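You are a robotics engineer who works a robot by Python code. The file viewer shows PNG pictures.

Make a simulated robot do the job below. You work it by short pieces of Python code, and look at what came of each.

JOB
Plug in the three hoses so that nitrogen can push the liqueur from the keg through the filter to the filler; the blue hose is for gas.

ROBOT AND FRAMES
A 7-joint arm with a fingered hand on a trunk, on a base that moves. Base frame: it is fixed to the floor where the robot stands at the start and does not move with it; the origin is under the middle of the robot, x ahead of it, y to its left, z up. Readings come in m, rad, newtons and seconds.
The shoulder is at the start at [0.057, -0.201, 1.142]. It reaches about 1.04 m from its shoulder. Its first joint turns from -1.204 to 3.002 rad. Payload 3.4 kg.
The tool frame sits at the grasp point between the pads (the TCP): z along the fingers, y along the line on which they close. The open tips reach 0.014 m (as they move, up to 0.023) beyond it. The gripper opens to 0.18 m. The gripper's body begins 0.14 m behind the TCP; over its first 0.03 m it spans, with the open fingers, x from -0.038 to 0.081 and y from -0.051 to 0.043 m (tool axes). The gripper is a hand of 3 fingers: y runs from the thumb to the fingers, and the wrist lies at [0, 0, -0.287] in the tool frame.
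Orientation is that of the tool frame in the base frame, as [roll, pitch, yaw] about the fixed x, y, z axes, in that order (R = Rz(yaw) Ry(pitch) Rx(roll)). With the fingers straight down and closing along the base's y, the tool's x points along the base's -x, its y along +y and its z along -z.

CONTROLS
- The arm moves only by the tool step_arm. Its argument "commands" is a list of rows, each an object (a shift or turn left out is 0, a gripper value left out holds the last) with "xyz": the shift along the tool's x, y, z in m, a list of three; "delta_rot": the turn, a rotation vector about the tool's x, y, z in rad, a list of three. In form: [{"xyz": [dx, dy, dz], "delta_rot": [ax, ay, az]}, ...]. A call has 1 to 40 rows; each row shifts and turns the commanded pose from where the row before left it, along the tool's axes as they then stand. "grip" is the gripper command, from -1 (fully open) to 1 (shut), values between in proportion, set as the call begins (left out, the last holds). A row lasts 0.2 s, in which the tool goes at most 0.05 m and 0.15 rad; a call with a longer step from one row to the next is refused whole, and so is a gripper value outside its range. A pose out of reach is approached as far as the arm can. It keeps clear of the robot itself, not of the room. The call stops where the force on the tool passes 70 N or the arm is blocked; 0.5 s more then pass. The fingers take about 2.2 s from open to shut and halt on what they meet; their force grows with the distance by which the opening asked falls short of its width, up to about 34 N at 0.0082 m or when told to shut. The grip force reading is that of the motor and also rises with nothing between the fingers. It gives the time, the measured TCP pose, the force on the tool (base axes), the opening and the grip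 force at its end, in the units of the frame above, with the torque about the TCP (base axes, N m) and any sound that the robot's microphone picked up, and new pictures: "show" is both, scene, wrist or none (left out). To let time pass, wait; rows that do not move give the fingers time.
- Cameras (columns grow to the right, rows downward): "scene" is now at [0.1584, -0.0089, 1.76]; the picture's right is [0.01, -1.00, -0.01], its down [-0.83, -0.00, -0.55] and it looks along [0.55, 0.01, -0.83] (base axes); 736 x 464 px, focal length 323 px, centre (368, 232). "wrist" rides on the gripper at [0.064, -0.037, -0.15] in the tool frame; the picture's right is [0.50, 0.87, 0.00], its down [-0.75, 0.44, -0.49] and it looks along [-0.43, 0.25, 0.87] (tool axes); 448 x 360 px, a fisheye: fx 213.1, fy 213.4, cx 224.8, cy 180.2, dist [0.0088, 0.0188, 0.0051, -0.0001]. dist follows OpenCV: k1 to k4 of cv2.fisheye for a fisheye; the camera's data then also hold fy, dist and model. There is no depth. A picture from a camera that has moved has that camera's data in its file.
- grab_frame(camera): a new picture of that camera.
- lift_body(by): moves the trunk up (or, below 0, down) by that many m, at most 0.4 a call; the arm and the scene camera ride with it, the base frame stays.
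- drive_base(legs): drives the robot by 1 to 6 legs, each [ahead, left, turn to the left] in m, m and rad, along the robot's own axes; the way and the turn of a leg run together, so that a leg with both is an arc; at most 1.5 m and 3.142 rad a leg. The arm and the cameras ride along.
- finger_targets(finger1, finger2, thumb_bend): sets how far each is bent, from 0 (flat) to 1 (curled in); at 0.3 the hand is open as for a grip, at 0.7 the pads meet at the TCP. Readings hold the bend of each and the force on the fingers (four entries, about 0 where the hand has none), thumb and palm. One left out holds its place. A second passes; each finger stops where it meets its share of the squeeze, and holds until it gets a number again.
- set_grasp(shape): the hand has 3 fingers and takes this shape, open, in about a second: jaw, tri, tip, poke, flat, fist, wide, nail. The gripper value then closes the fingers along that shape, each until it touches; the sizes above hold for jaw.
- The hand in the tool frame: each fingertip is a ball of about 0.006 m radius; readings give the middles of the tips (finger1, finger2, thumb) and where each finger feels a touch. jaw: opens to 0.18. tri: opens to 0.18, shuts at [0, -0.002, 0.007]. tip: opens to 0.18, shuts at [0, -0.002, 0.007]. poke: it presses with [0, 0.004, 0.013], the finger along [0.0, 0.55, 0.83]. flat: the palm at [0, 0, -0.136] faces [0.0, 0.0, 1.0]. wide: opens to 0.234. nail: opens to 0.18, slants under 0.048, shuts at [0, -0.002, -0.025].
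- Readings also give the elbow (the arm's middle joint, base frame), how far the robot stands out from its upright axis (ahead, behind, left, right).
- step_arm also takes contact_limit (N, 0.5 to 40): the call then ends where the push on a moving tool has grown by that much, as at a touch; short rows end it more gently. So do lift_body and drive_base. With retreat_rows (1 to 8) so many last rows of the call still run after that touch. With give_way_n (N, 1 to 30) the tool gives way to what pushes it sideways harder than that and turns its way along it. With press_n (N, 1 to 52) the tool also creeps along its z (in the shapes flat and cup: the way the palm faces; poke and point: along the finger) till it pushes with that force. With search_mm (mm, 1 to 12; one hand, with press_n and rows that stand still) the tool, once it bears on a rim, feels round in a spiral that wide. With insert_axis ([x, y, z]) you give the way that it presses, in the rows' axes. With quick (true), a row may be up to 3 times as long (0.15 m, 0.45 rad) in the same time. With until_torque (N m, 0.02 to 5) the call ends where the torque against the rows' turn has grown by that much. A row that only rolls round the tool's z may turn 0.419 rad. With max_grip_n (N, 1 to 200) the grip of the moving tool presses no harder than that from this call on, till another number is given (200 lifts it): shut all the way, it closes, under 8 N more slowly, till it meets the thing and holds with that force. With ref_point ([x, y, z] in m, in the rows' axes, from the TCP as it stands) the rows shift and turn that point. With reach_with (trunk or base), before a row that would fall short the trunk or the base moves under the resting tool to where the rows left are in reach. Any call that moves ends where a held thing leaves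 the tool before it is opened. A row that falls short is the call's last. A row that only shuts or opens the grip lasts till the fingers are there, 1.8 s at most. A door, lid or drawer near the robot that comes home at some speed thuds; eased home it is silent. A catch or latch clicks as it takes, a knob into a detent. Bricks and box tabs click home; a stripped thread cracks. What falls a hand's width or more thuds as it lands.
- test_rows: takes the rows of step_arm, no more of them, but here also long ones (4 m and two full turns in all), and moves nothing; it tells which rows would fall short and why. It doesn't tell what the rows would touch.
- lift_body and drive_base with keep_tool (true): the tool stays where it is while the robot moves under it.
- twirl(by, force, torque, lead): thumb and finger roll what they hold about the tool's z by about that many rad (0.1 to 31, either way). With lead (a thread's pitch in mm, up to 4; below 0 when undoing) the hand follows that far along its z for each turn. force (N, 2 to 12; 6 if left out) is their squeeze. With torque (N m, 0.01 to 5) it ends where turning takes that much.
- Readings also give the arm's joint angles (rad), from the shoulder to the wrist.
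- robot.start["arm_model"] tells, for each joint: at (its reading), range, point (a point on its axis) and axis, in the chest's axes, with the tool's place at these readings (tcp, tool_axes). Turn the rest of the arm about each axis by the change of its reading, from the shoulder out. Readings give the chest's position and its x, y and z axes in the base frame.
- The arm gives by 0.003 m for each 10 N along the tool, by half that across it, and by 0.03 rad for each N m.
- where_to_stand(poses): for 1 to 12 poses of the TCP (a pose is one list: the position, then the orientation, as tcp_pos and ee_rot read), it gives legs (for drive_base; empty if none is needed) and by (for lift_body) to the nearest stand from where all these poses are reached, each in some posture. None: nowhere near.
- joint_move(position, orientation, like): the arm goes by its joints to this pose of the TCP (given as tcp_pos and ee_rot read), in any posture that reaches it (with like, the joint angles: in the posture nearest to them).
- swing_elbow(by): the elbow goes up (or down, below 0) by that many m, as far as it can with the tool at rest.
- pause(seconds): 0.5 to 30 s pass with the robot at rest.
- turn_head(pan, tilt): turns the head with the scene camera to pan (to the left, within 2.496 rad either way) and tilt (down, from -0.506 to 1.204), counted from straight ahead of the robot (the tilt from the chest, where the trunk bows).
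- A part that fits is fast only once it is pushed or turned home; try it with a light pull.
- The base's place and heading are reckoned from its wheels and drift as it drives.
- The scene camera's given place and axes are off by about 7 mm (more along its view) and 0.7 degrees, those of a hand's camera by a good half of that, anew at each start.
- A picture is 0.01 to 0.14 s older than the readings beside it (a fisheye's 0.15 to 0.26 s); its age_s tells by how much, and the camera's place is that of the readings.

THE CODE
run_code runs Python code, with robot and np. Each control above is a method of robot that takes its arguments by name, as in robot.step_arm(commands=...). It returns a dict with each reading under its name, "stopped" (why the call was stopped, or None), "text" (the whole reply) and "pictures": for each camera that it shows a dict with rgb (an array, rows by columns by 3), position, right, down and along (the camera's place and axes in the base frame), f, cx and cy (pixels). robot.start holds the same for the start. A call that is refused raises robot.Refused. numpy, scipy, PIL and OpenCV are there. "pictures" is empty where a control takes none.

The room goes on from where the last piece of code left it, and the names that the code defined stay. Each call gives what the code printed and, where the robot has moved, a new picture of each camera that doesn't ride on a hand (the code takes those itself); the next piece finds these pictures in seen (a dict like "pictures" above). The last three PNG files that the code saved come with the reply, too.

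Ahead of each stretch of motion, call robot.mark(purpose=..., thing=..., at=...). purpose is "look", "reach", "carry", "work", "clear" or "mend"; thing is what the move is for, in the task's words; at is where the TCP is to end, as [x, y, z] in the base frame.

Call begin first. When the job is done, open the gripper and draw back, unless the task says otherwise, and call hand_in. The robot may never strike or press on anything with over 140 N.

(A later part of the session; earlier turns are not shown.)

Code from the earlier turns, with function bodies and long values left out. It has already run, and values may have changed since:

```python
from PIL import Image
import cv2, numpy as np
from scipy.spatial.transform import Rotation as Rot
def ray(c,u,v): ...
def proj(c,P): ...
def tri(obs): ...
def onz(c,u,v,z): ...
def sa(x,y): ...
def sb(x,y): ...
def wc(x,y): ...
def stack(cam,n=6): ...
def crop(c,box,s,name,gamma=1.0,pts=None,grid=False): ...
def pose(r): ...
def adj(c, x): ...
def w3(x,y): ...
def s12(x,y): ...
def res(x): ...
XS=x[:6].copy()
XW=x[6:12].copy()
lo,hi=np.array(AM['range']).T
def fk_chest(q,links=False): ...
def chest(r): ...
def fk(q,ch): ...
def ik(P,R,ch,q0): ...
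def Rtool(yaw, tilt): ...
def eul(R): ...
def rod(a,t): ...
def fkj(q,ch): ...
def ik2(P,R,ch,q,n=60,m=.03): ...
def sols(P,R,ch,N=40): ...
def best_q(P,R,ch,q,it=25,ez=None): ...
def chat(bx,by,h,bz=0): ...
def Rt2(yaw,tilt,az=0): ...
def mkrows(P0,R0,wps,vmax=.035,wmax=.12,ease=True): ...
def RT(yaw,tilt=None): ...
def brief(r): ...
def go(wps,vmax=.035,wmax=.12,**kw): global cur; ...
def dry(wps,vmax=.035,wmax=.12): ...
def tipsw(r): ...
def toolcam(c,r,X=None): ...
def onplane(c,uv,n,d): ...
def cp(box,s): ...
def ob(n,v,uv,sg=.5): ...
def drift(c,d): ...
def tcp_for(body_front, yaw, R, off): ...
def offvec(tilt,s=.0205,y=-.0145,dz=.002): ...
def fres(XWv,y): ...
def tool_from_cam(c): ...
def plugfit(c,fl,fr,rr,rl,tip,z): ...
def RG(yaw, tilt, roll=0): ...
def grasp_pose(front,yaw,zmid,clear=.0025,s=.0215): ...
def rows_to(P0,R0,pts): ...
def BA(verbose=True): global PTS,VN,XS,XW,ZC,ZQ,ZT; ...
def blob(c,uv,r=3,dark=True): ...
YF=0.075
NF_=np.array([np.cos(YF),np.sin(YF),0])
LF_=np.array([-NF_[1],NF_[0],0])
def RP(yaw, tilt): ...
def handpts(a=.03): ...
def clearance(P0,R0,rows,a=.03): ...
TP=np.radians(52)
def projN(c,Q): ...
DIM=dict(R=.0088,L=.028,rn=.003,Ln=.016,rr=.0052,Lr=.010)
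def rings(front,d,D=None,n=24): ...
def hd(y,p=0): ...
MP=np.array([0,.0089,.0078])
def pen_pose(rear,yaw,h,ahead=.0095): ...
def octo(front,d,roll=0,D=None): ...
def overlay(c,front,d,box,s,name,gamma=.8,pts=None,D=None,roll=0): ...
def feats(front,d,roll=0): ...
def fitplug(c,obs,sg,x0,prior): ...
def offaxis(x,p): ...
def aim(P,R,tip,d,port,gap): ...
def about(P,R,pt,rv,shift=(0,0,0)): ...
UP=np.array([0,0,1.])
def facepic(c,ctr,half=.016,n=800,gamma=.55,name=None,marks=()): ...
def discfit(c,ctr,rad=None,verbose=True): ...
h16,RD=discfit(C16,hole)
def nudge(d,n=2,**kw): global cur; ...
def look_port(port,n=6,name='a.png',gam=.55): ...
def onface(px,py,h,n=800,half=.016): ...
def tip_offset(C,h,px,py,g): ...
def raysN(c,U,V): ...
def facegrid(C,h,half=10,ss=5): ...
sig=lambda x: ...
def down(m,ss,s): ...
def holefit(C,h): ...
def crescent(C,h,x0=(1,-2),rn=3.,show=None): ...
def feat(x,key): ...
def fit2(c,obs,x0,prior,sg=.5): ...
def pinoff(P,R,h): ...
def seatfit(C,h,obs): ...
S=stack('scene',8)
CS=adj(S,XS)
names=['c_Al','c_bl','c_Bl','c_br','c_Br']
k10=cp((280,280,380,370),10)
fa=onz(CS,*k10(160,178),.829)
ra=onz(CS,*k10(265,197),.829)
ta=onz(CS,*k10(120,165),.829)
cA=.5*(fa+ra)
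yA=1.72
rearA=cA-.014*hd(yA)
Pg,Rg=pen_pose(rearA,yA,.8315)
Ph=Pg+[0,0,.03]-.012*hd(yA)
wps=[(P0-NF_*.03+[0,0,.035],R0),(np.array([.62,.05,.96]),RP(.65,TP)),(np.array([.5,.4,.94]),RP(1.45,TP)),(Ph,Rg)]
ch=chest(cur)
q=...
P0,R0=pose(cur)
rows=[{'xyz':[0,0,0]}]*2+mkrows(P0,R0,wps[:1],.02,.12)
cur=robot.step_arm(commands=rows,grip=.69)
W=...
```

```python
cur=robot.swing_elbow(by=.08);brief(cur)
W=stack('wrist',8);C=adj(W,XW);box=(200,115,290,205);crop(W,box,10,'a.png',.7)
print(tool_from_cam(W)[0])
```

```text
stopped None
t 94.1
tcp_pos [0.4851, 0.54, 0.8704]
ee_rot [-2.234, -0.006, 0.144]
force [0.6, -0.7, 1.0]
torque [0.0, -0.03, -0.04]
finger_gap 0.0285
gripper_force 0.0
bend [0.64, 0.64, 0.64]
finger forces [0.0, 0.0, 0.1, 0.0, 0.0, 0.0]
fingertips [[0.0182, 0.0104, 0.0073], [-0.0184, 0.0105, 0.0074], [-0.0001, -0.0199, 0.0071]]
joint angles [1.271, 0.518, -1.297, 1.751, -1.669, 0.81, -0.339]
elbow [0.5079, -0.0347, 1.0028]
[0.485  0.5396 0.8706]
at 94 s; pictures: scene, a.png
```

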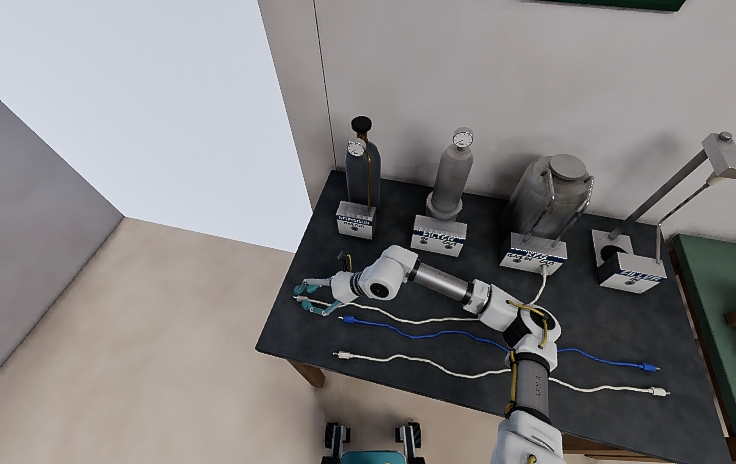

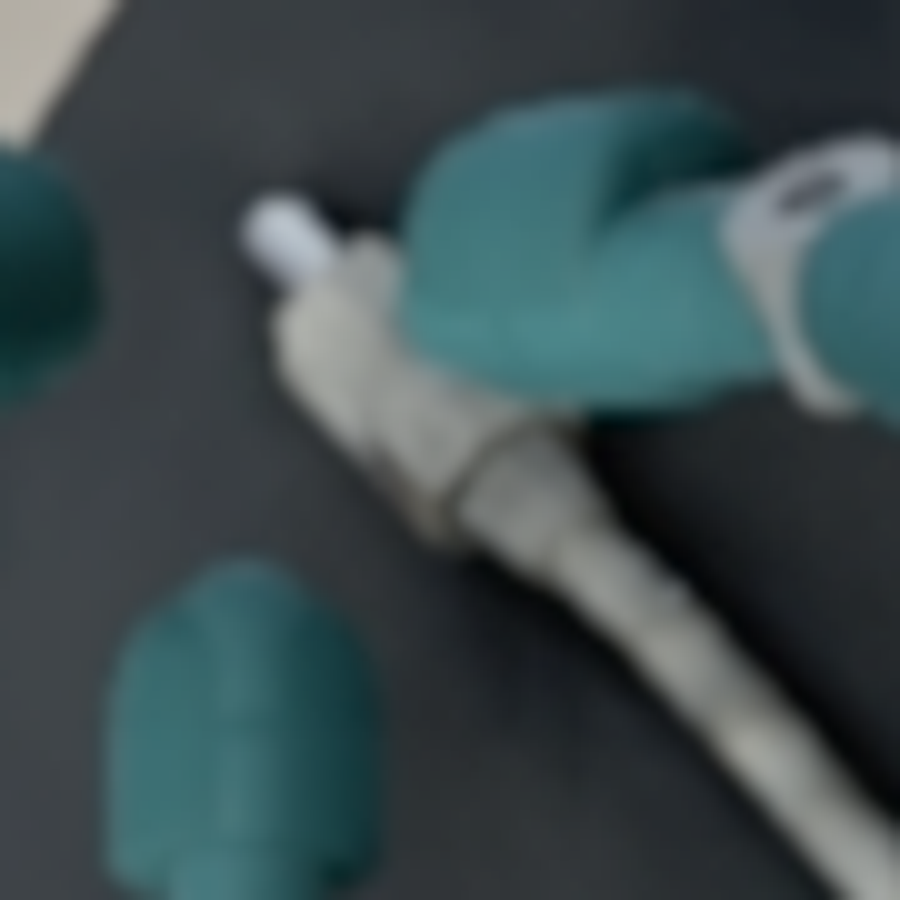

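```python
kk=cp(box,10)
obs={'tip':kk(272,222),'rear':kk(510,478),'rel':kk(575,545)}
x0=np.r_[cA+.014*hd(yA),yA,0,0]
x=fit2(C,obs,x0,lambda x:[(x[2]-.8282)/.0003,x[4]/.01,x[5]/.01])
overlay(C,x[:3],hd(x[3],x[4]),np.array(box),10,'a.png',.7);print(feat(x,'rear'),rearA)
```

```text
plug [0.4795 0.5736 0.8282 1.6943 0.0004 0.    ] sd [0.0135 0.0092 0.01  ] res [ 0.   0.1  0.2 -0.2 -0.2  0.1  0.   0.   0. ]
[0.4829 0.5458 0.8282] [0.4817 0.5444 0.829 ]
at 94 s; pictures: a.png
```

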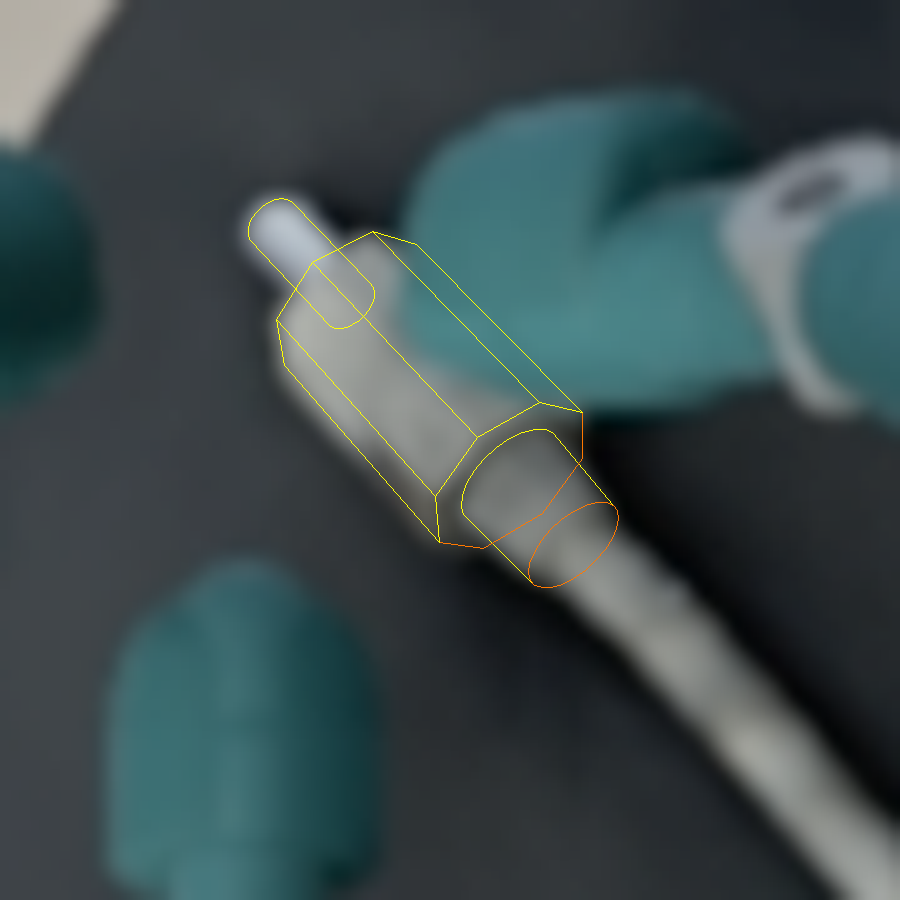

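```python
def descend(x,h=.8275,ahead=.009):
    global cur
    Pg,Rg=pen_pose(feat(x,'rear'),x[3],h,ahead)
    P0,R0=pose(cur)
    go([(Pg+[0,0,.014],Rg),(Pg,Rg)],vmax=.005,wmax=.05,contact_limit=2.5)
    return Pg,Rg
Pg,Rg=pen_pose(feat(x,'rear'),x[3],.8275,.009)
robot.mark(purpose='reach',thing='left plug of the far white hose',at=[float(a) for a in Pg])
descend(x);brief(cur);print(Pg,tipsw(cur))
W=stack('wrist',6);C=adj(W,XW);box=(180,108,270,198)
overlay(C,x[:3],hd(x[3],x[4]),np.array(box),10,'a.png',.7);
```

```text
stopped None
t 96.3
tcp_pos [0.4813, 0.5538, 0.8395]
ee_rot [-2.234, 0.005, 0.129]
force [0.5, 0.0, -0.5]
torque [0.02, -0.02, -0.02]
finger_gap 0.0284
gripper_force 0.0
bend [0.64, 0.64, 0.64]
finger forces [0.3, 0.1, 0.0, 0.0, 0.0, 0.0]
fingertips [[0.0182, 0.0104, 0.0073], [-0.0184, 0.0105, 0.0074], [-0.0001, -0.0199, 0.0071]]
joint angles [1.243, 0.483, -1.337, 1.709, -1.705, 0.757, -0.33]
elbow [0.5065, -0.024, 0.9922]
joints allow a turn about the tool's z of [4.014, -2.618]
[0.4819 0.5541 0.8393] [array([0.4994, 0.5555, 0.8267]), array([0.4631, 0.5508, 0.8268]), array([0.479 , 0.5715, 0.8508])]
at 96 s; pictures: scene, a.png
```

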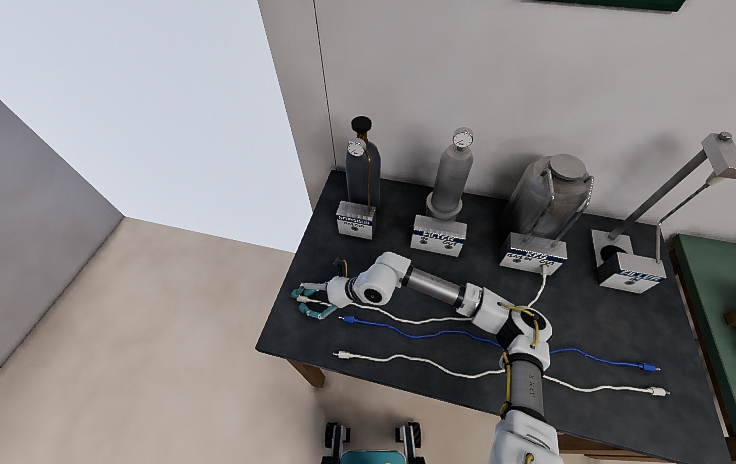

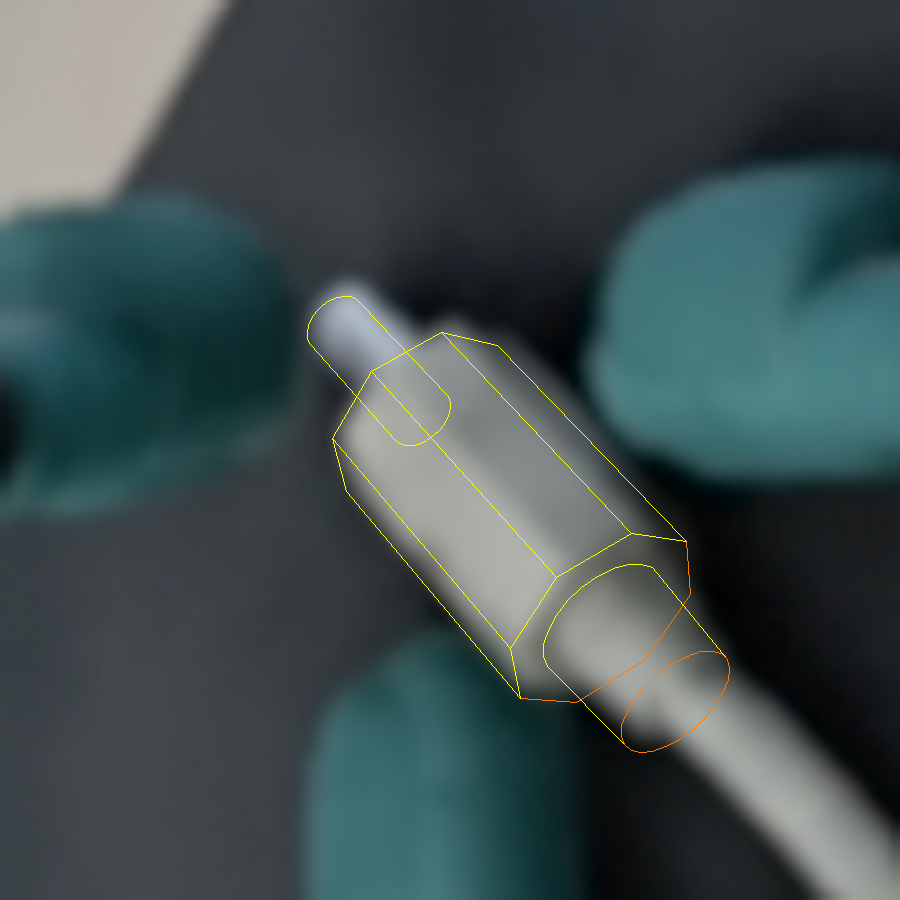

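```python
cur=robot.finger_targets(thumb_bend=.665);print(cur['fingertips'],cur['finger forces'])
cur=robot.finger_targets(finger1=.72,finger2=.72);brief(cur);print(cur['touch'])
W=stack('wrist',6);C=adj(W,XW);crop(W,box,10,'a.png',.7);
```

```text
[[0.0182, 0.0104, 0.0073], [-0.0184, 0.0105, 0.0074], [-0.0003, -0.0155, 0.0069]] [0.3, 0.0, 0.0, 0.0, 0.0, 0.0]
stopped None
t 98.4
tcp_pos [0.4813, 0.5537, 0.8394]
ee_rot [-2.234, 0.005, 0.128]
force [0.2, 0.3, 0.0]
torque [-0.03, 0.01, 0.02]
finger_gap 0.0062
gripper_force 10.9
bend [0.68, 0.68, 0.67]
finger forces [10.6, 10.7, 0.0, 0.0, 0.4, 0.0]
fingertips [[0.0113, 0.0013, 0.0084], [-0.0119, 0.0015, 0.0085], [-0.0005, -0.0156, 0.0086]]
joint angles [1.243, 0.483, -1.337, 1.709, -1.707, 0.757, -0.328]
elbow [0.5065, -0.024, 0.9922]
mean force [0.04, 0.03, -0.05]
touch [[0.0088, 0.0013, 0.0081], [-0.0077, 0.001, 0.0075], [-0.0003, -0.0115, 0.0121]]
[[0.0088, 0.0013, 0.0081], [-0.0077, 0.001, 0.0075], [-0.0003, -0.0115, 0.0121]]
at 98 s; pictures: scene, a.png
```

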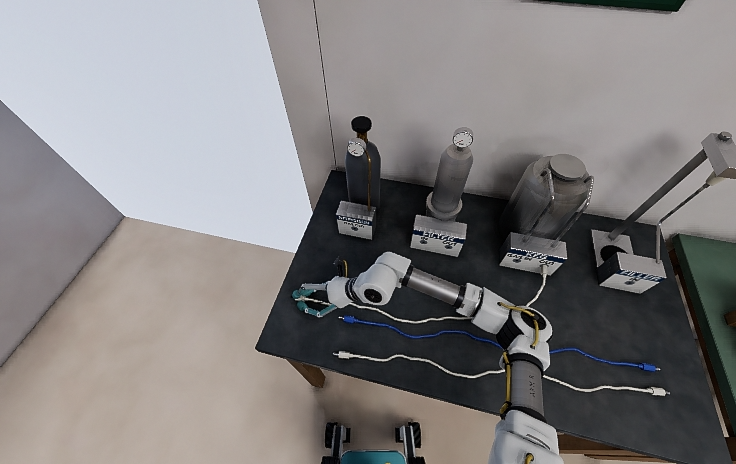

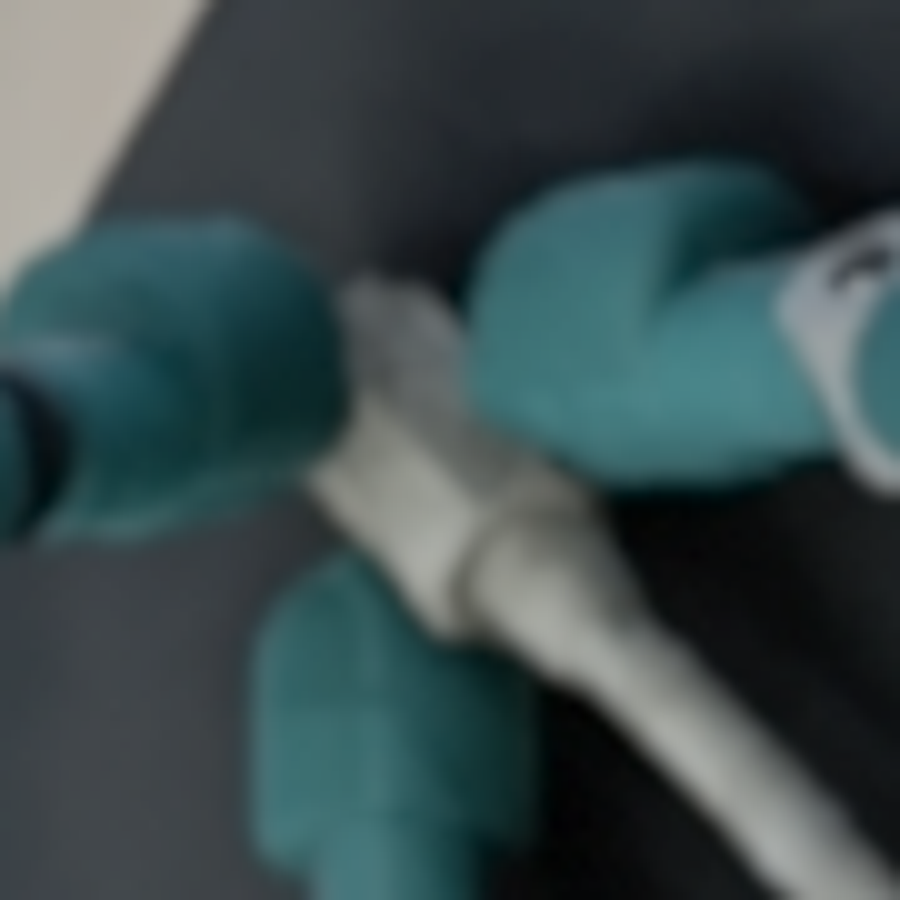

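```python
kk=cp(box,10)
obs={'F7':kk(420,282),'F0':kk(365,272),'B1':kk(478,515),'B2':kk(435,590),'B3':kk(447,640),'B7':kk(598,490),'rear':kk(527,570),'rel':kk(610,645)}
P,R=tool_from_cam(W);t=np.array(cur['fingertips']);pin=P+R@(.5*(t[0]+t[1]))
def prior(x):
    d=hd(x[3],x[4]);u=np.cross(d,UP);u/=np.linalg.norm(u);e=pin-x[:3]
    return [e@u/.0004,x[5]/.1]
xg=fit2(C,obs,x+[0,.004,.003,0,0,0],prior)
overlay(C,xg[:3],hd(xg[3],xg[4]),np.array(box),10,'a.png',.7,roll=xg[5])
print('tip in tool',R.T@(feat(xg,'tip')-P),'dir',R.T@hd(xg[3],xg[4]),'pin-rear',pin-feat(xg,'rear'))
```

```text
plug [ 0.4797  0.5798  0.834   1.671   0.0557 -0.0085] sd [0.0147 0.0197 0.0315] res [-0.2  0.7 -0.3  0.2  0.7  1.2 -0.1  0.2 -0.6  0.2  2.5 -1.2 -0.  -1.4
 -1.9  0.  -0.  -0.1]
tip in tool [ 0.0006 -0.0207  0.0355] dir [ 0.0258 -0.6596  0.7511] pin-rear [-0.0008  0.0081  0.0017]
at 98 s; pictures: a.png
```

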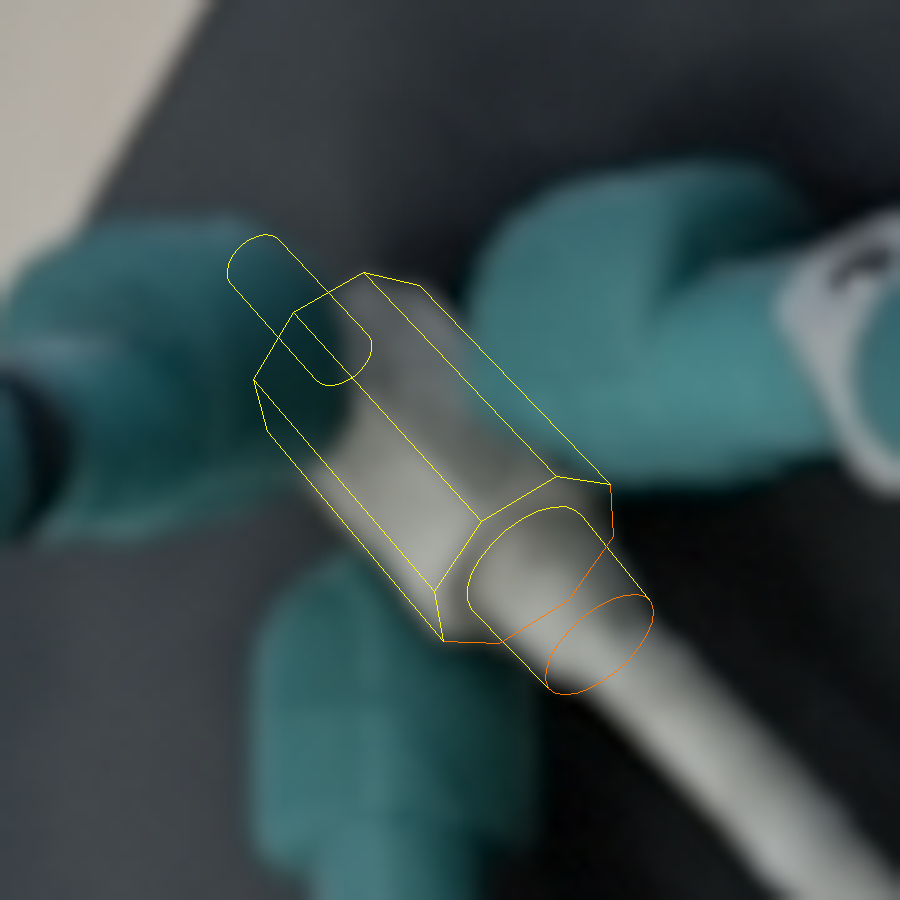

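```python
TIP=R.T@(feat(xg,'tip')-P)
Rt=RP(YF+.07,TP);Pt=PTS['P_fin']-NF_*.018+[0,0,.002]-Rt@TIP
P0,R0=pose(cur)
wps=[(P0+[.004,-.006,.04],R0),(np.array([.575,.47,.895]),RP(1.05,TP)),(np.array([.635,.31,.89]),RP(.42,TP)),(Pt-NF_*.025+[0,0.004,.003],Rt),(Pt,Rt)]
print(Pt);dry(wps,vmax=.025,wmax=.09)
q=np.array(cur['joint angles']);ch=chest(cur)
for P_,R_ in wps:
    q,e,pts=ik2(P_,R_,ch,q);print(q,round(e,4),pts[3])
```

```text
[0.7047 0.2449 0.8768]
21 every row is in reach
fingertips at the last pose, as now bent (base frame): [[0.711, 0.234, 0.873], [0.708, 0.258, 0.873], [0.72, 0.247, 0.886]]
[ 1.2917  0.5108 -1.3026  1.7389 -1.6542  0.805  -0.3163] 0.0 [ 0.5136 -0.0306  1.0103]
[ 1.361   0.6487 -1.2726  2.0406 -2.3121  1.0214  0.6965] 0.0 [ 0.513  -0.08    1.0426]
[ 1.2973  0.7963 -1.1985  2.2723 -2.598   1.5038  1.2168] 0.0 [ 0.4909 -0.1355  1.0388]
[ 1.2758  0.8187 -1.185   2.214  -2.6655  1.6381  1.3438] 0.0001 [ 0.4858 -0.144   1.0358]
[ 1.2777  0.8292 -1.182   2.148  -2.6599  1.5717  1.3084] 0.0 [ 0.4845 -0.1476  1.0375]
at 98 s; pictures: scene
```

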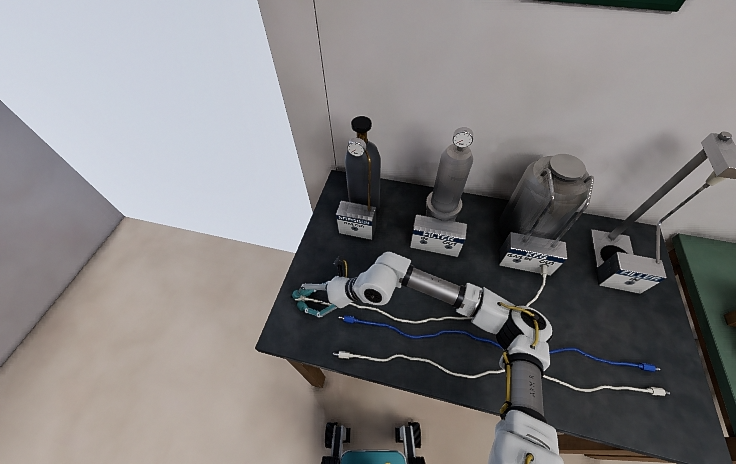

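```python
robot.mark(purpose='carry',thing='left plug of the far white hose to filter IN',at=[float(a) for a in Pt+NF_*.033])
wps=wps[:3]+[(Pt-NF_*.015+[0,0,.001],Rt)]
go(wps,vmax=.025,wmax=.09);brief(cur);print(cur['touch'])
W=stack('wrist',8);C=adj(W,XW);box=(170,95,270,195);crop(W,box,9,'a.png',.7);
```

```text
stopped None
t 103.7
tcp_pos [0.6895, 0.2434, 0.8795]
ee_rot [-2.234, -0.008, -1.428]
force [-0.4, -0.1, 0.6]
torque [0.02, 0.0, -0.02]
finger_gap 0.0063
gripper_force 10.9
bend [0.68, 0.68, 0.67]
finger forces [10.4, 10.7, 0.0, 0.0, 0.6, 0.0]
fingertips [[0.0121, 0.0016, 0.0076], [-0.0119, 0.0015, 0.0085], [-0.0005, -0.0156, 0.0086]]
joint angles [1.211, 0.798, -1.108, 2.197, -2.697, 1.658, 1.279]
elbow [0.4812, -0.1422, 1.0219]
touch [[0.0078, 0.0014, 0.0084], [-0.0091, 0.0003, 0.0078], [0.0002, -0.0109, 0.0123]]
joints allow a turn about the tool's z of [1.92, -5.236]
[[0.0078, 0.0014, 0.0084], [-0.0091, 0.0003, 0.0078], [0.0002, -0.0109, 0.0123]]
at 104 s; pictures: scene, a.png
```

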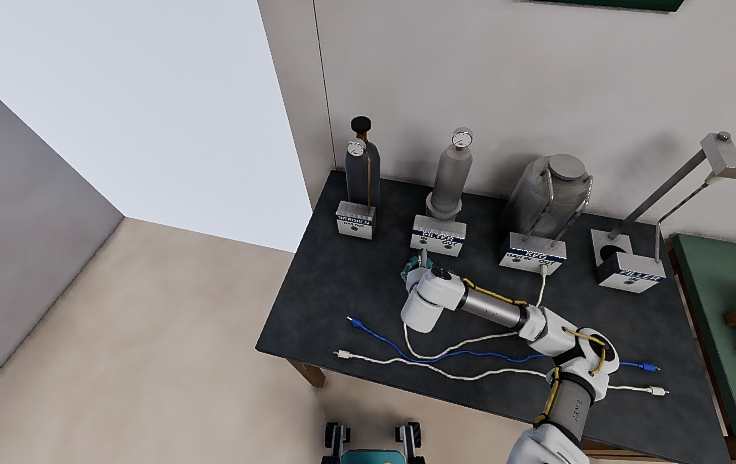

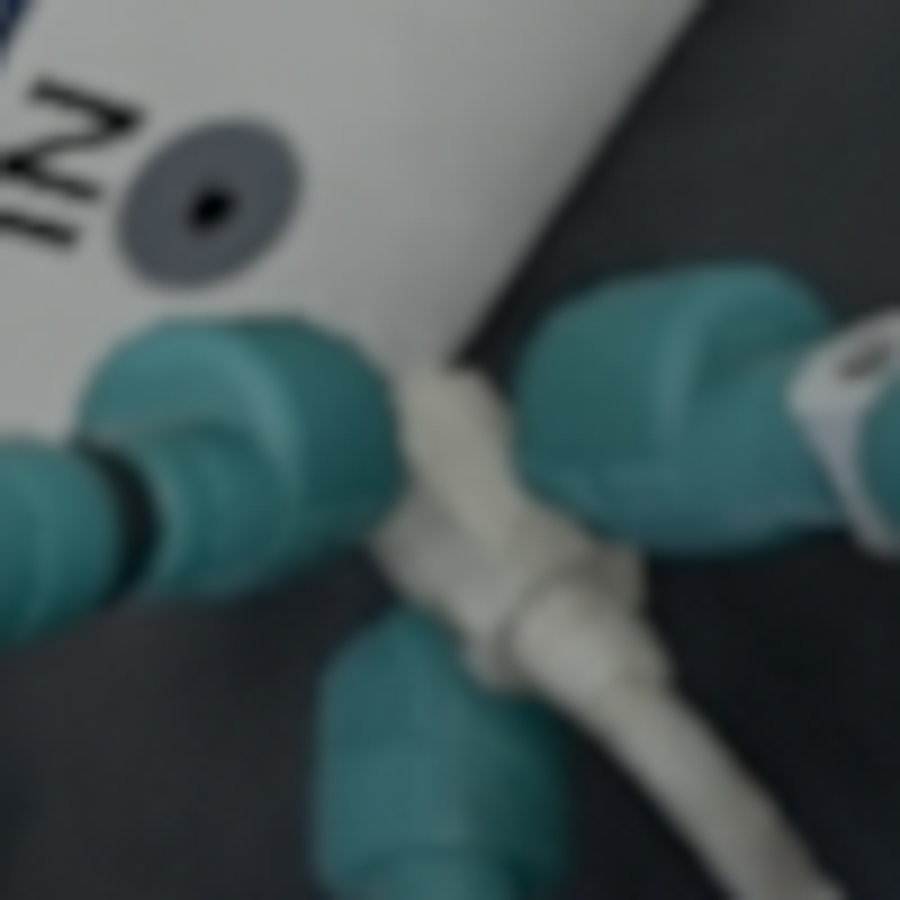

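```python
kk=cp(box,9);P,R=tool_from_cam(W)
h0=onplane(C,kk(210,208),NF_,PTS['P_fin']@NF_);print(h0,PTS['P_fin'])
h,_=discfit(C,h0,RD);h2,r2=discfit(C,h0)
t=np.array(cur['fingertips']);pin=P+R@(.5*(t[0]+t[1]))
obs={'F7':kk(478,370),'F0':kk(425,365),'B1':kk(525,572),'B2':kk(478,640),'B3':kk(490,685),'B7':kk(638,555),'rear':kk(565,628),'rel':kk(632,693)}
d0=R@np.array([.0258,-.6596,.7511]);x0=np.r_[P+R@TIP-DIM['Ln']*d0,np.arctan2(d0[1],d0[0]),np.arcsin(d0[2]),0]
print(x0)
xg=fit2(C,obs,x0,prior)
a=overlay(C,xg[:3],hd(xg[3],xg[4]),np.array(box),9,None,.7,roll=xg[5]);b=overlay(C,x0[:3],hd(x0[3],x0[4]),np.array(box),9,None,.7)
Image.fromarray(np.hstack([a,b])).save('a.png')
print('tip in tool',R.T@(feat(xg,'tip')-P),'dir',R.T@hd(xg[3],xg[4]),'pin-rear',pin-feat(xg,'rear'))
e=feat(xg,'tip')-h;print(e@NF_,e@LF_,e[2])
```

```text
[0.763  0.2532 0.8722] [0.7631 0.2515 0.8693]
disc [0.763  0.2531 0.8722] r 0.01177 n 64 rms mm 0.19
disc [0.763  0.2531 0.8722] r 0.01166 n 64 rms mm 0.12
[0.7155 0.2474 0.8747 0.1152 0.0578 0.    ]
plug [ 0.7155  0.2471  0.8739  0.1211  0.0179 -0.0345] sd [0.0144 0.0188 0.0306] res [-0.4  1.3  0.4 -1.  -0.2  1.1  0.5  0.1 -0.5  0.9  0.9 -0.8 -0.  -1.7
 -0.7  0.1  0.  -0.3]
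tip in tool [ 0.0008 -0.0196  0.0363] dir [ 0.0197 -0.6293  0.777 ] pin-rear [0.0078 0.0009 0.0015]
-0.03263021682642886 -0.0017002676382861 0.001946104771860857
at 104 s; pictures: a.png
```

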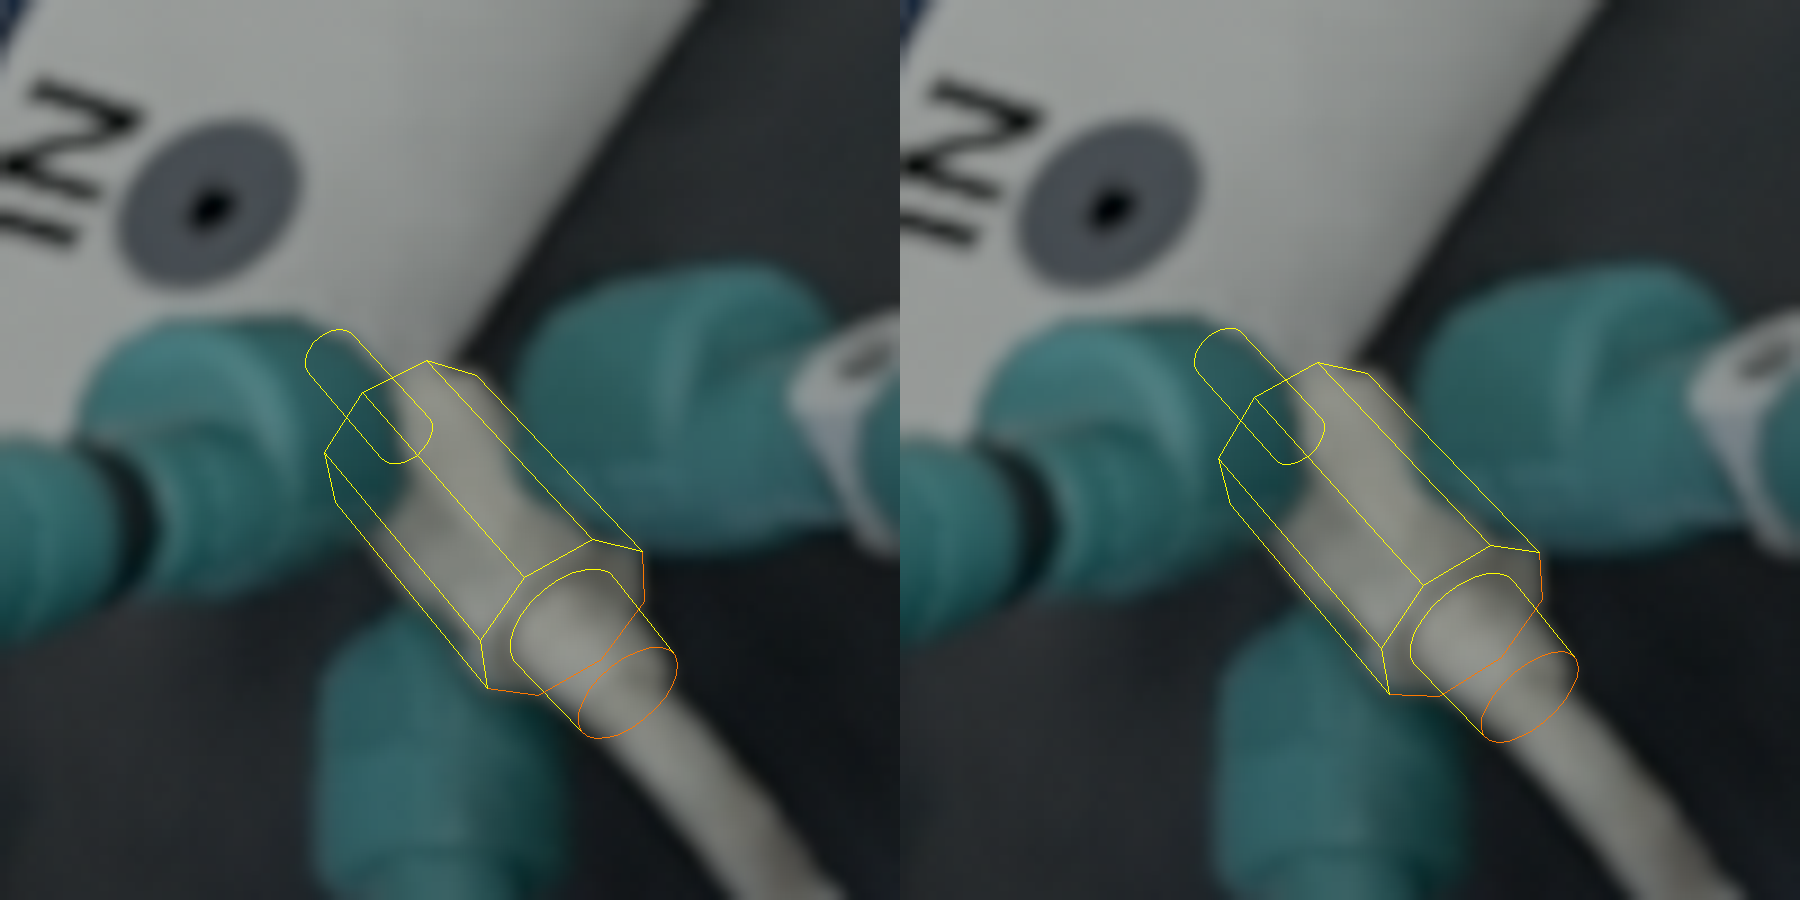

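```python
TIP=np.array([.0007,-.0201,.0359]);DIR=np.array([.023,-.645,.764]);DIR/=np.linalg.norm(DIR)
rv=h-C['position'];rv/=np.linalg.norm(rv);print(rv)
hfin=h+rv*.0015;print(hfin)
def place(hole,gap,TIP,DIR,R,pitch=.04,lat=0,up=0,dyaw=0):
    d=R@DIR;dy=YF+dyaw-np.arctan2(d[1],d[0]);Rn=Rot.from_rotvec([0,0,dy]).as_matrix()@R
    if pitch is not None:
        dp=pitch-np.arcsin((Rn@DIR)[2]);Rn=Rot.from_rotvec(-LF_*dp).as_matrix()@Rn
    return hole-NF_*gap+LF_*lat+UP*up-Rn@TIP,Rn
Pt,Rt=place(hfin,.005,TIP,DIR,R);print(Pt,Rt@DIR)
go([(Pt,Rt)],vmax=.008,wmax=.03);brief(cur)
def view(port,TIP,name='a.png',n=8):
    W=stack('wrist',n);C=adj(W,XW);P,R=tool_from_cam(W)
    try:h,_=discfit(C,port,RD)
    except Exception: h=port;print('no disc')
    tip=P+R@TIP;e=tip-h;print('tip off: along %.1f left %.1f up %.1f mm'%(e@NF_*1e3,e@LF_*1e3,e[2]*1e3))
    q=onplane(C,proj(C,tip),NF_,h@NF_);e=q-h;print('in picture: left %.1f up %.1f'%(e@LF_*1e3,e[2]*1e3))
    a=facepic(C,h,n=800,gamma=.6,marks=[q]);d=R@DIR
    b=overlay(C,tip-DIM['Ln']*d,d,np.array((180,108,260,188)),10,None,.7)
    Image.fromarray(np.hstack([a,b])).save(name);return W,C,h,P,R
W,C,h,P,R=view(hfin,TIP)
```

```text
[ 0.7291  0.3693 -0.5762]
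[0.7641 0.2536 0.8713]
[0.7185 0.25   0.8775] [0.9964 0.0749 0.04  ]
stopped None
t 105.0
tcp_pos [0.7182, 0.2514, 0.8785]
ee_rot [-2.232, -0.002, -1.468]
force [0.6, 0.2, -0.2]
torque [0.01, 0.03, 0.02]
finger_gap 0.0063
gripper_force 11.3
bend [0.68, 0.68, 0.67]
finger forces [10.5, 10.6, 0.0, 0.1, 0.6, 0.0]
fingertips [[0.0116, 0.0011, 0.0089], [-0.0119, 0.0015, 0.0085], [-0.0005, -0.0156, 0.0086]]
joint angles [1.218, 0.757, -1.103, 2.105, -2.714, 1.641, 1.269]
elbow [0.4881, -0.1283, 1.0193]
touch [[0.0088, 0.0003, 0.0082], [-0.008, 0.0009, 0.0078], [0.0011, -0.0108, 0.0111]]
joints allow a turn about the tool's z of [1.92, -5.236]
disc [0.7642 0.2512 0.8733] r 0.01178 n 41 rms mm 0.3
tip off: along -5.3 left 4.0 up -0.9 mm
in picture: left 6.4 up -5.7
at 105 s; pictures: scene, a.png
```

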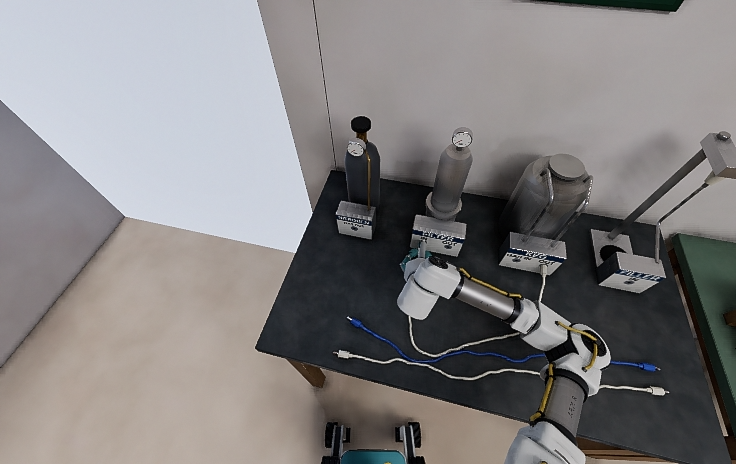

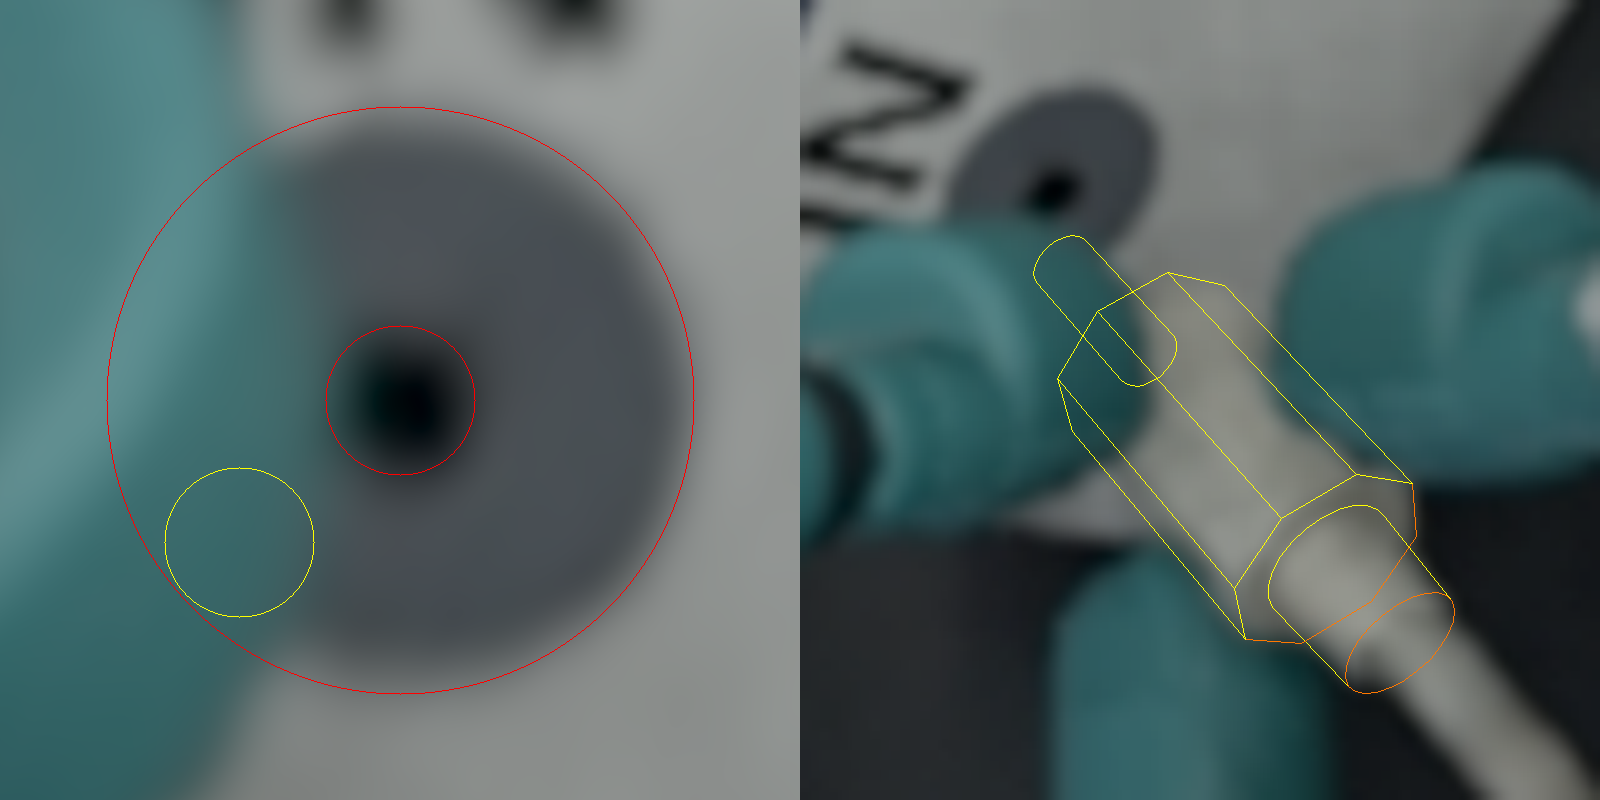

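```python
print(P,Rot.from_matrix(R).as_euler('xyz'),cur['tcp_pos'],cur['ee_rot'])
for i in range(3):
    r=robot.grab_frame(camera='wrist');print(r.get('tcp_pos'),tool_from_cam(r['pictures']['wrist'])[0],r['pictures']['wrist'].get('age_s'))
discfit(C,h)
q=np.array(cur['joint angles']);print(fkj(q,chest(cur))[0],cur['chest position'],cur['chest axes'],cur['robot x, y, heading'])
crop(W,(60,20,360,260),3,'b.png',.7);
```

```text
[0.7181 0.2513 0.8786] [-2.2312 -0.0016 -1.4679] [0.7182, 0.2514, 0.8785] [-2.232, -0.002, -1.468]
None [0.7181 0.2513 0.8786] 0.243
None [0.7181 0.2513 0.8786] 0.243
None [0.7181 0.2513 0.8786] 0.243
disc [0.7643 0.2507 0.8732] r 0.01139 n 41 rms mm 0.11
[0.714  0.2549 0.8809] [0.078, 0.2034, 1.1442] [[0.9446, 0.3027, -0.1268], [-0.3047, 0.9524, 0.004], [0.122, 0.0348, 0.9919]] [0.0369, 0.1919, 0.309]
at 105 s; pictures: b.png
```

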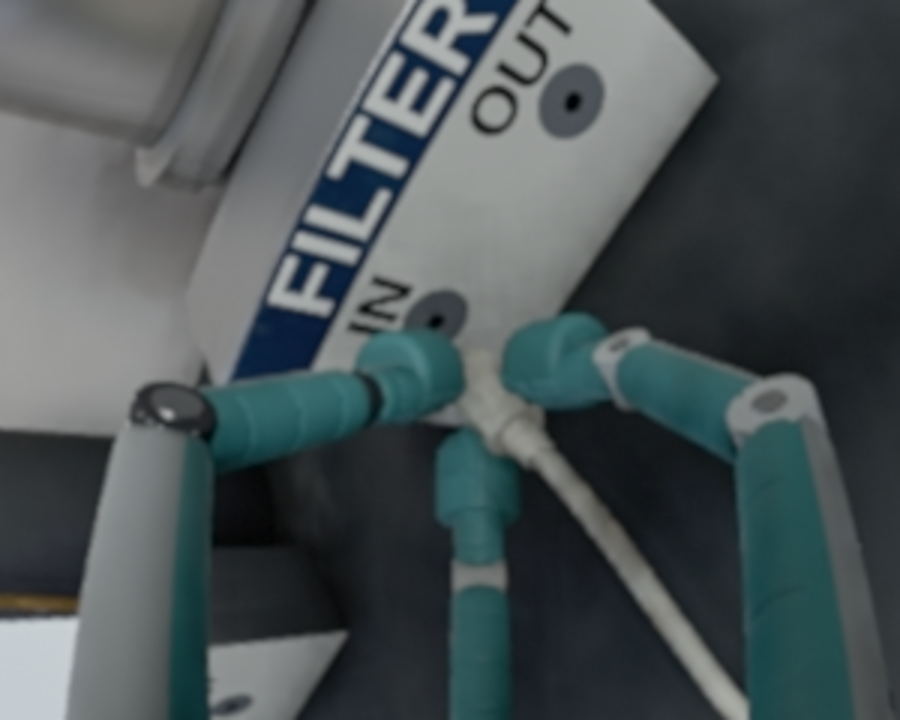

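```python
def twoports(C,a,b,sep=.08):
    ha,ra=discfit(C,a,None,False);hb,rb=discfit(C,b,None,False)
    hb=onplane(C,proj(C,hb),NF_,ha@NF_)
    s=np.linalg.norm(ha-hb);k=sep/s;c=C['position'];print('sep',round(s,5),'dz',round((ha-hb)[2],5),'radii',round(ra*k,5),round(rb*k,5))
    return c+(ha-c)*k,c+(hb-c)*k
ha,hb=twoports(C,h,h-.08*LF_);print(ha,hb)
e=P+R@TIP-ha;print(e@NF_,e@LF_,e[2])
```

```text
sep 0.07752 dz 0.0003 radii 0.01175 0.01196
[0.7687 0.253  0.8693] [0.7747 0.1732 0.8689]
-0.009936257629688059 0.0025509925466864337 0.003166836204395951
at 105 s; pictures: none, as the robot has not moved
```

```python
P0,R0=pose(cur)
a=P0+NF_*.005-LF_*.0026-UP*.003
go([(a,R0),(a+NF_*.009,R0)],vmax=.003,wmax=.03,contact_limit=1.5);brief(cur);print(cur['touch'])
W,C,h,P,R=view(ha,TIP)
ha,hb=twoports(C,h,h-.08*LF_);e=P+R@TIP-ha;print(ha,e@NF_,e@LF_,e[2])
```

```text
stopped stopped in row 7: the force on the tool changed by as much as was asked; the commanded pose now lies on the row's line, as far along as the tool got
t 106.8
tcp_pos [0.7262, 0.2475, 0.8752]
ee_rot [-2.23, -0.001, -1.467]
force [0.7, -0.2, -0.2]
torque [-0.01, -0.03, 0.01]
finger_gap 0.0064
gripper_force 10.7
bend [0.68, 0.68, 0.67]
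finger forces [10.5, 10.7, 0.0, 0.1, 0.8, 0.0]
fingertips [[0.0124, 0.0028, 0.0081], [-0.0119, 0.0015, 0.0085], [-0.0005, -0.0156, 0.0086]]
joint angles [1.213, 0.764, -1.1, 2.08, -2.716, 1.611, 1.257]
elbow [0.4854, -0.1326, 1.0152]
touch [[0.0087, 0.0008, 0.0087], [-0.0077, 0.0008, 0.0079], [-0.0002, -0.0119, 0.0116]]
joints allow a turn about the tool's z of [1.92, -5.236]
stopped in row 7 the force on the tool changed by as much as was asked; the commanded pose now lies on the row's line, as far along as the tool got
[[0.0087, 0.0008, 0.0087], [-0.0077, 0.0008, 0.0079], [-0.0002, -0.0119, 0.0116]]
disc [0.7687 0.2534 0.8656] r 0.01178 n 24 rms mm 0.21
tip off: along -0.6 left -1.9 up 4.3 mm
in picture: left -1.6 up 3.8
sep 0.08317 dz 0.00032 radii 0.01252 0.01179
[0.7635 0.2518 0.8707] 0.004753940787431787 -0.000686967045063861 -0.0007820278887441523
at 107 s; pictures: scene, a.png
```

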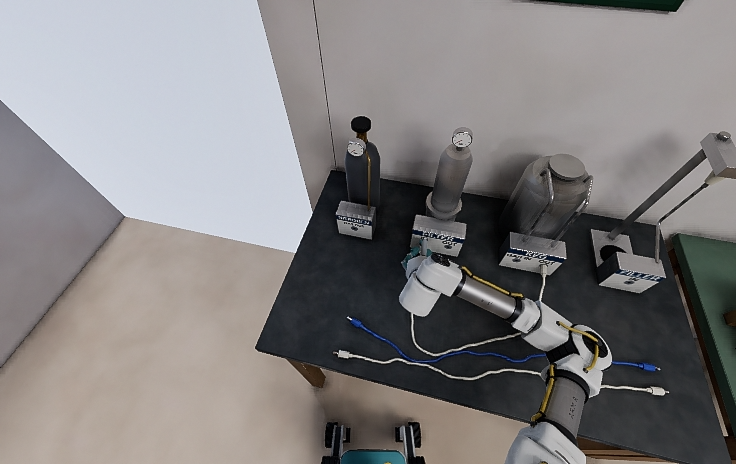

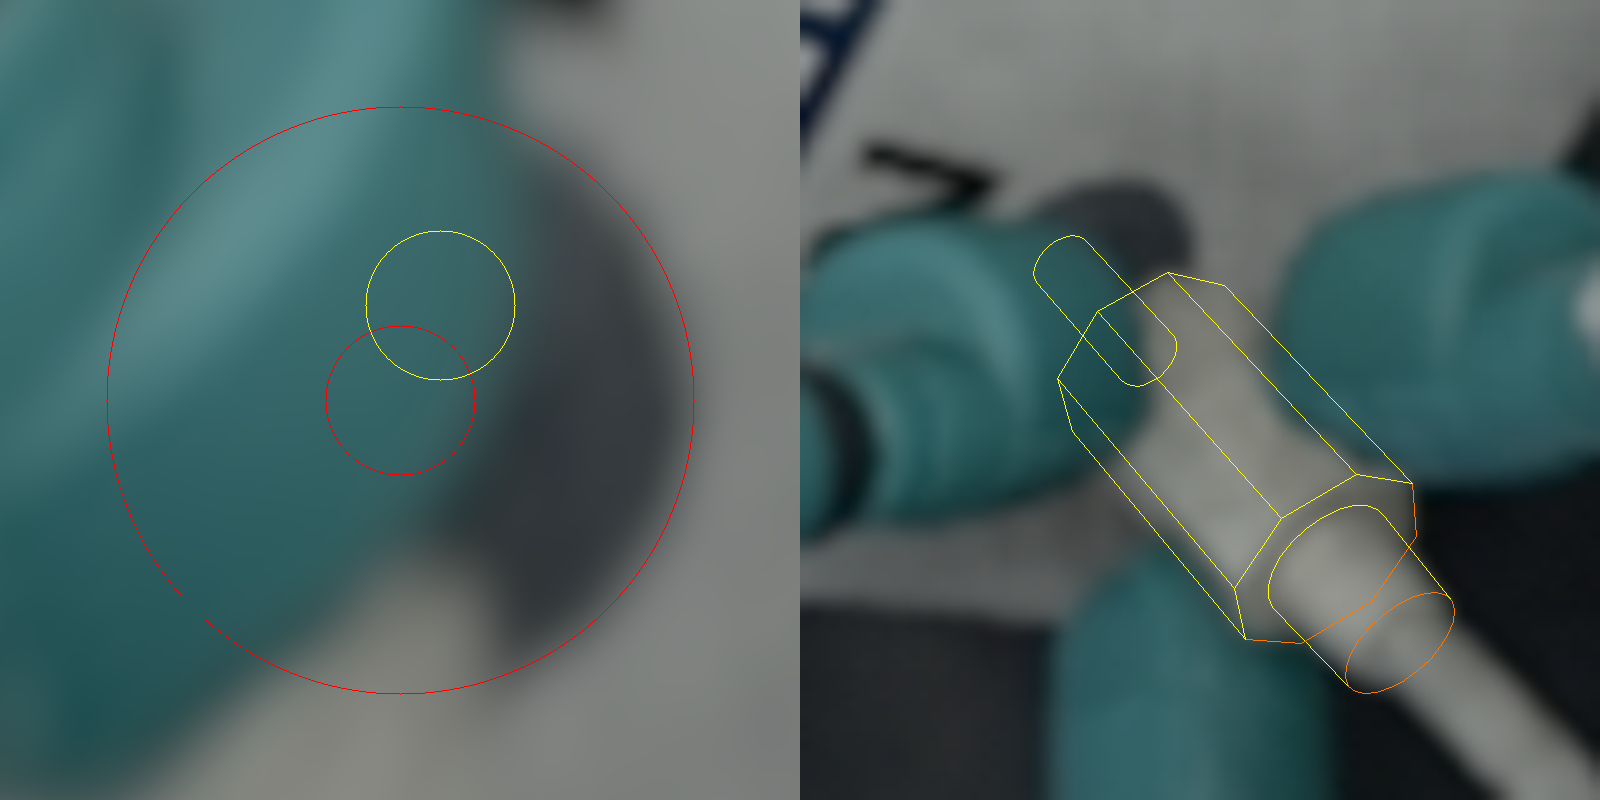

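```python
print({k:v for k,v in PTS.items()})
Wf3=W
def twoports(C,a,b,sep=.08,verbose=True):
    c=C['position']
    for i in range(4):
        ha,_=discfit(C,a,RD,False);hb,rb=discfit(C,onplane(C,proj(C,b),NF_,ha@NF_),None,False)
        s=np.linalg.norm(ha-hb);k=sep/s;a,b=c+(ha-c)*k,c+(hb-c)*k
    if verbose:print('k',round(k,4),'dz',round((ha-hb)[2],5),'r far',round(rb*k,5))
    return a,b
ha,hb=twoports(C,h,h-.08*LF_);e=P+R@TIP-ha;print(ha,hb,e@NF_,e@LF_,e[2])
a=facepic(C,.5*(ha+hb)+UP*.005,half=.09,n=1080,gamma=.7,name='a.png')
```

```text
{'P_fill': array([ 0.8082, -0.356 ,  0.8693]), 'P_fin': array([0.7631, 0.2515, 0.8693]), 'P_fout': array([0.7697, 0.1719, 0.8693]), 'P_kin': array([ 0.7847, -0.037 ,  0.8693]), 'P_kout': array([ 0.7902, -0.1168,  0.8693]), 'P_n2': array([0.7458, 0.48  , 0.8693]), 'c_Al': array([0.4776, 0.5618, 0.83  ]), 'c_Ar': array([ 0.6199, -0.2369,  0.83  ]), 'c_Bl': array([0.3661, 0.3797, 0.83  ]), 'c_Br': array([ 0.5282, -0.4172,  0.83  ]), 'c_bl': array([0.4637, 0.401 , 0.83  ]), 'c_br': array([ 0.5838, -0.4013,  0.83  ]), 'fil_bl': array([0.7604, 0.2905, 0.821 ]), 'fil_br': array([0.7726, 0.1332, 0.821 ]), 'fill_bl': array([ 0.8034, -0.2979,  0.821 ]), 'fill_br': array([ 0.8113, -0.4145,  0.821 ]), 'keg_bl': array([0.7813, 0.0023, 0.821 ]), 'keg_br': array([ 0.7926, -0.1557,  0.821 ]), 'n2_bl': array([0.7412, 0.5398, 0.821 ]), 'n2_br': array([0.7523, 0.4211, 0.821 ]), 'tc1': array([ 0.3952, -0.5611,  0.821 ])}
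k 0.9999 dz 0.00018 r far 0.01194
[0.7652 0.2517 0.869 ] [0.7712 0.172  0.8689] 0.0030763965681924695 -0.0004980867444064764 0.0009002811020147883
at 107 s; pictures: a.png
```

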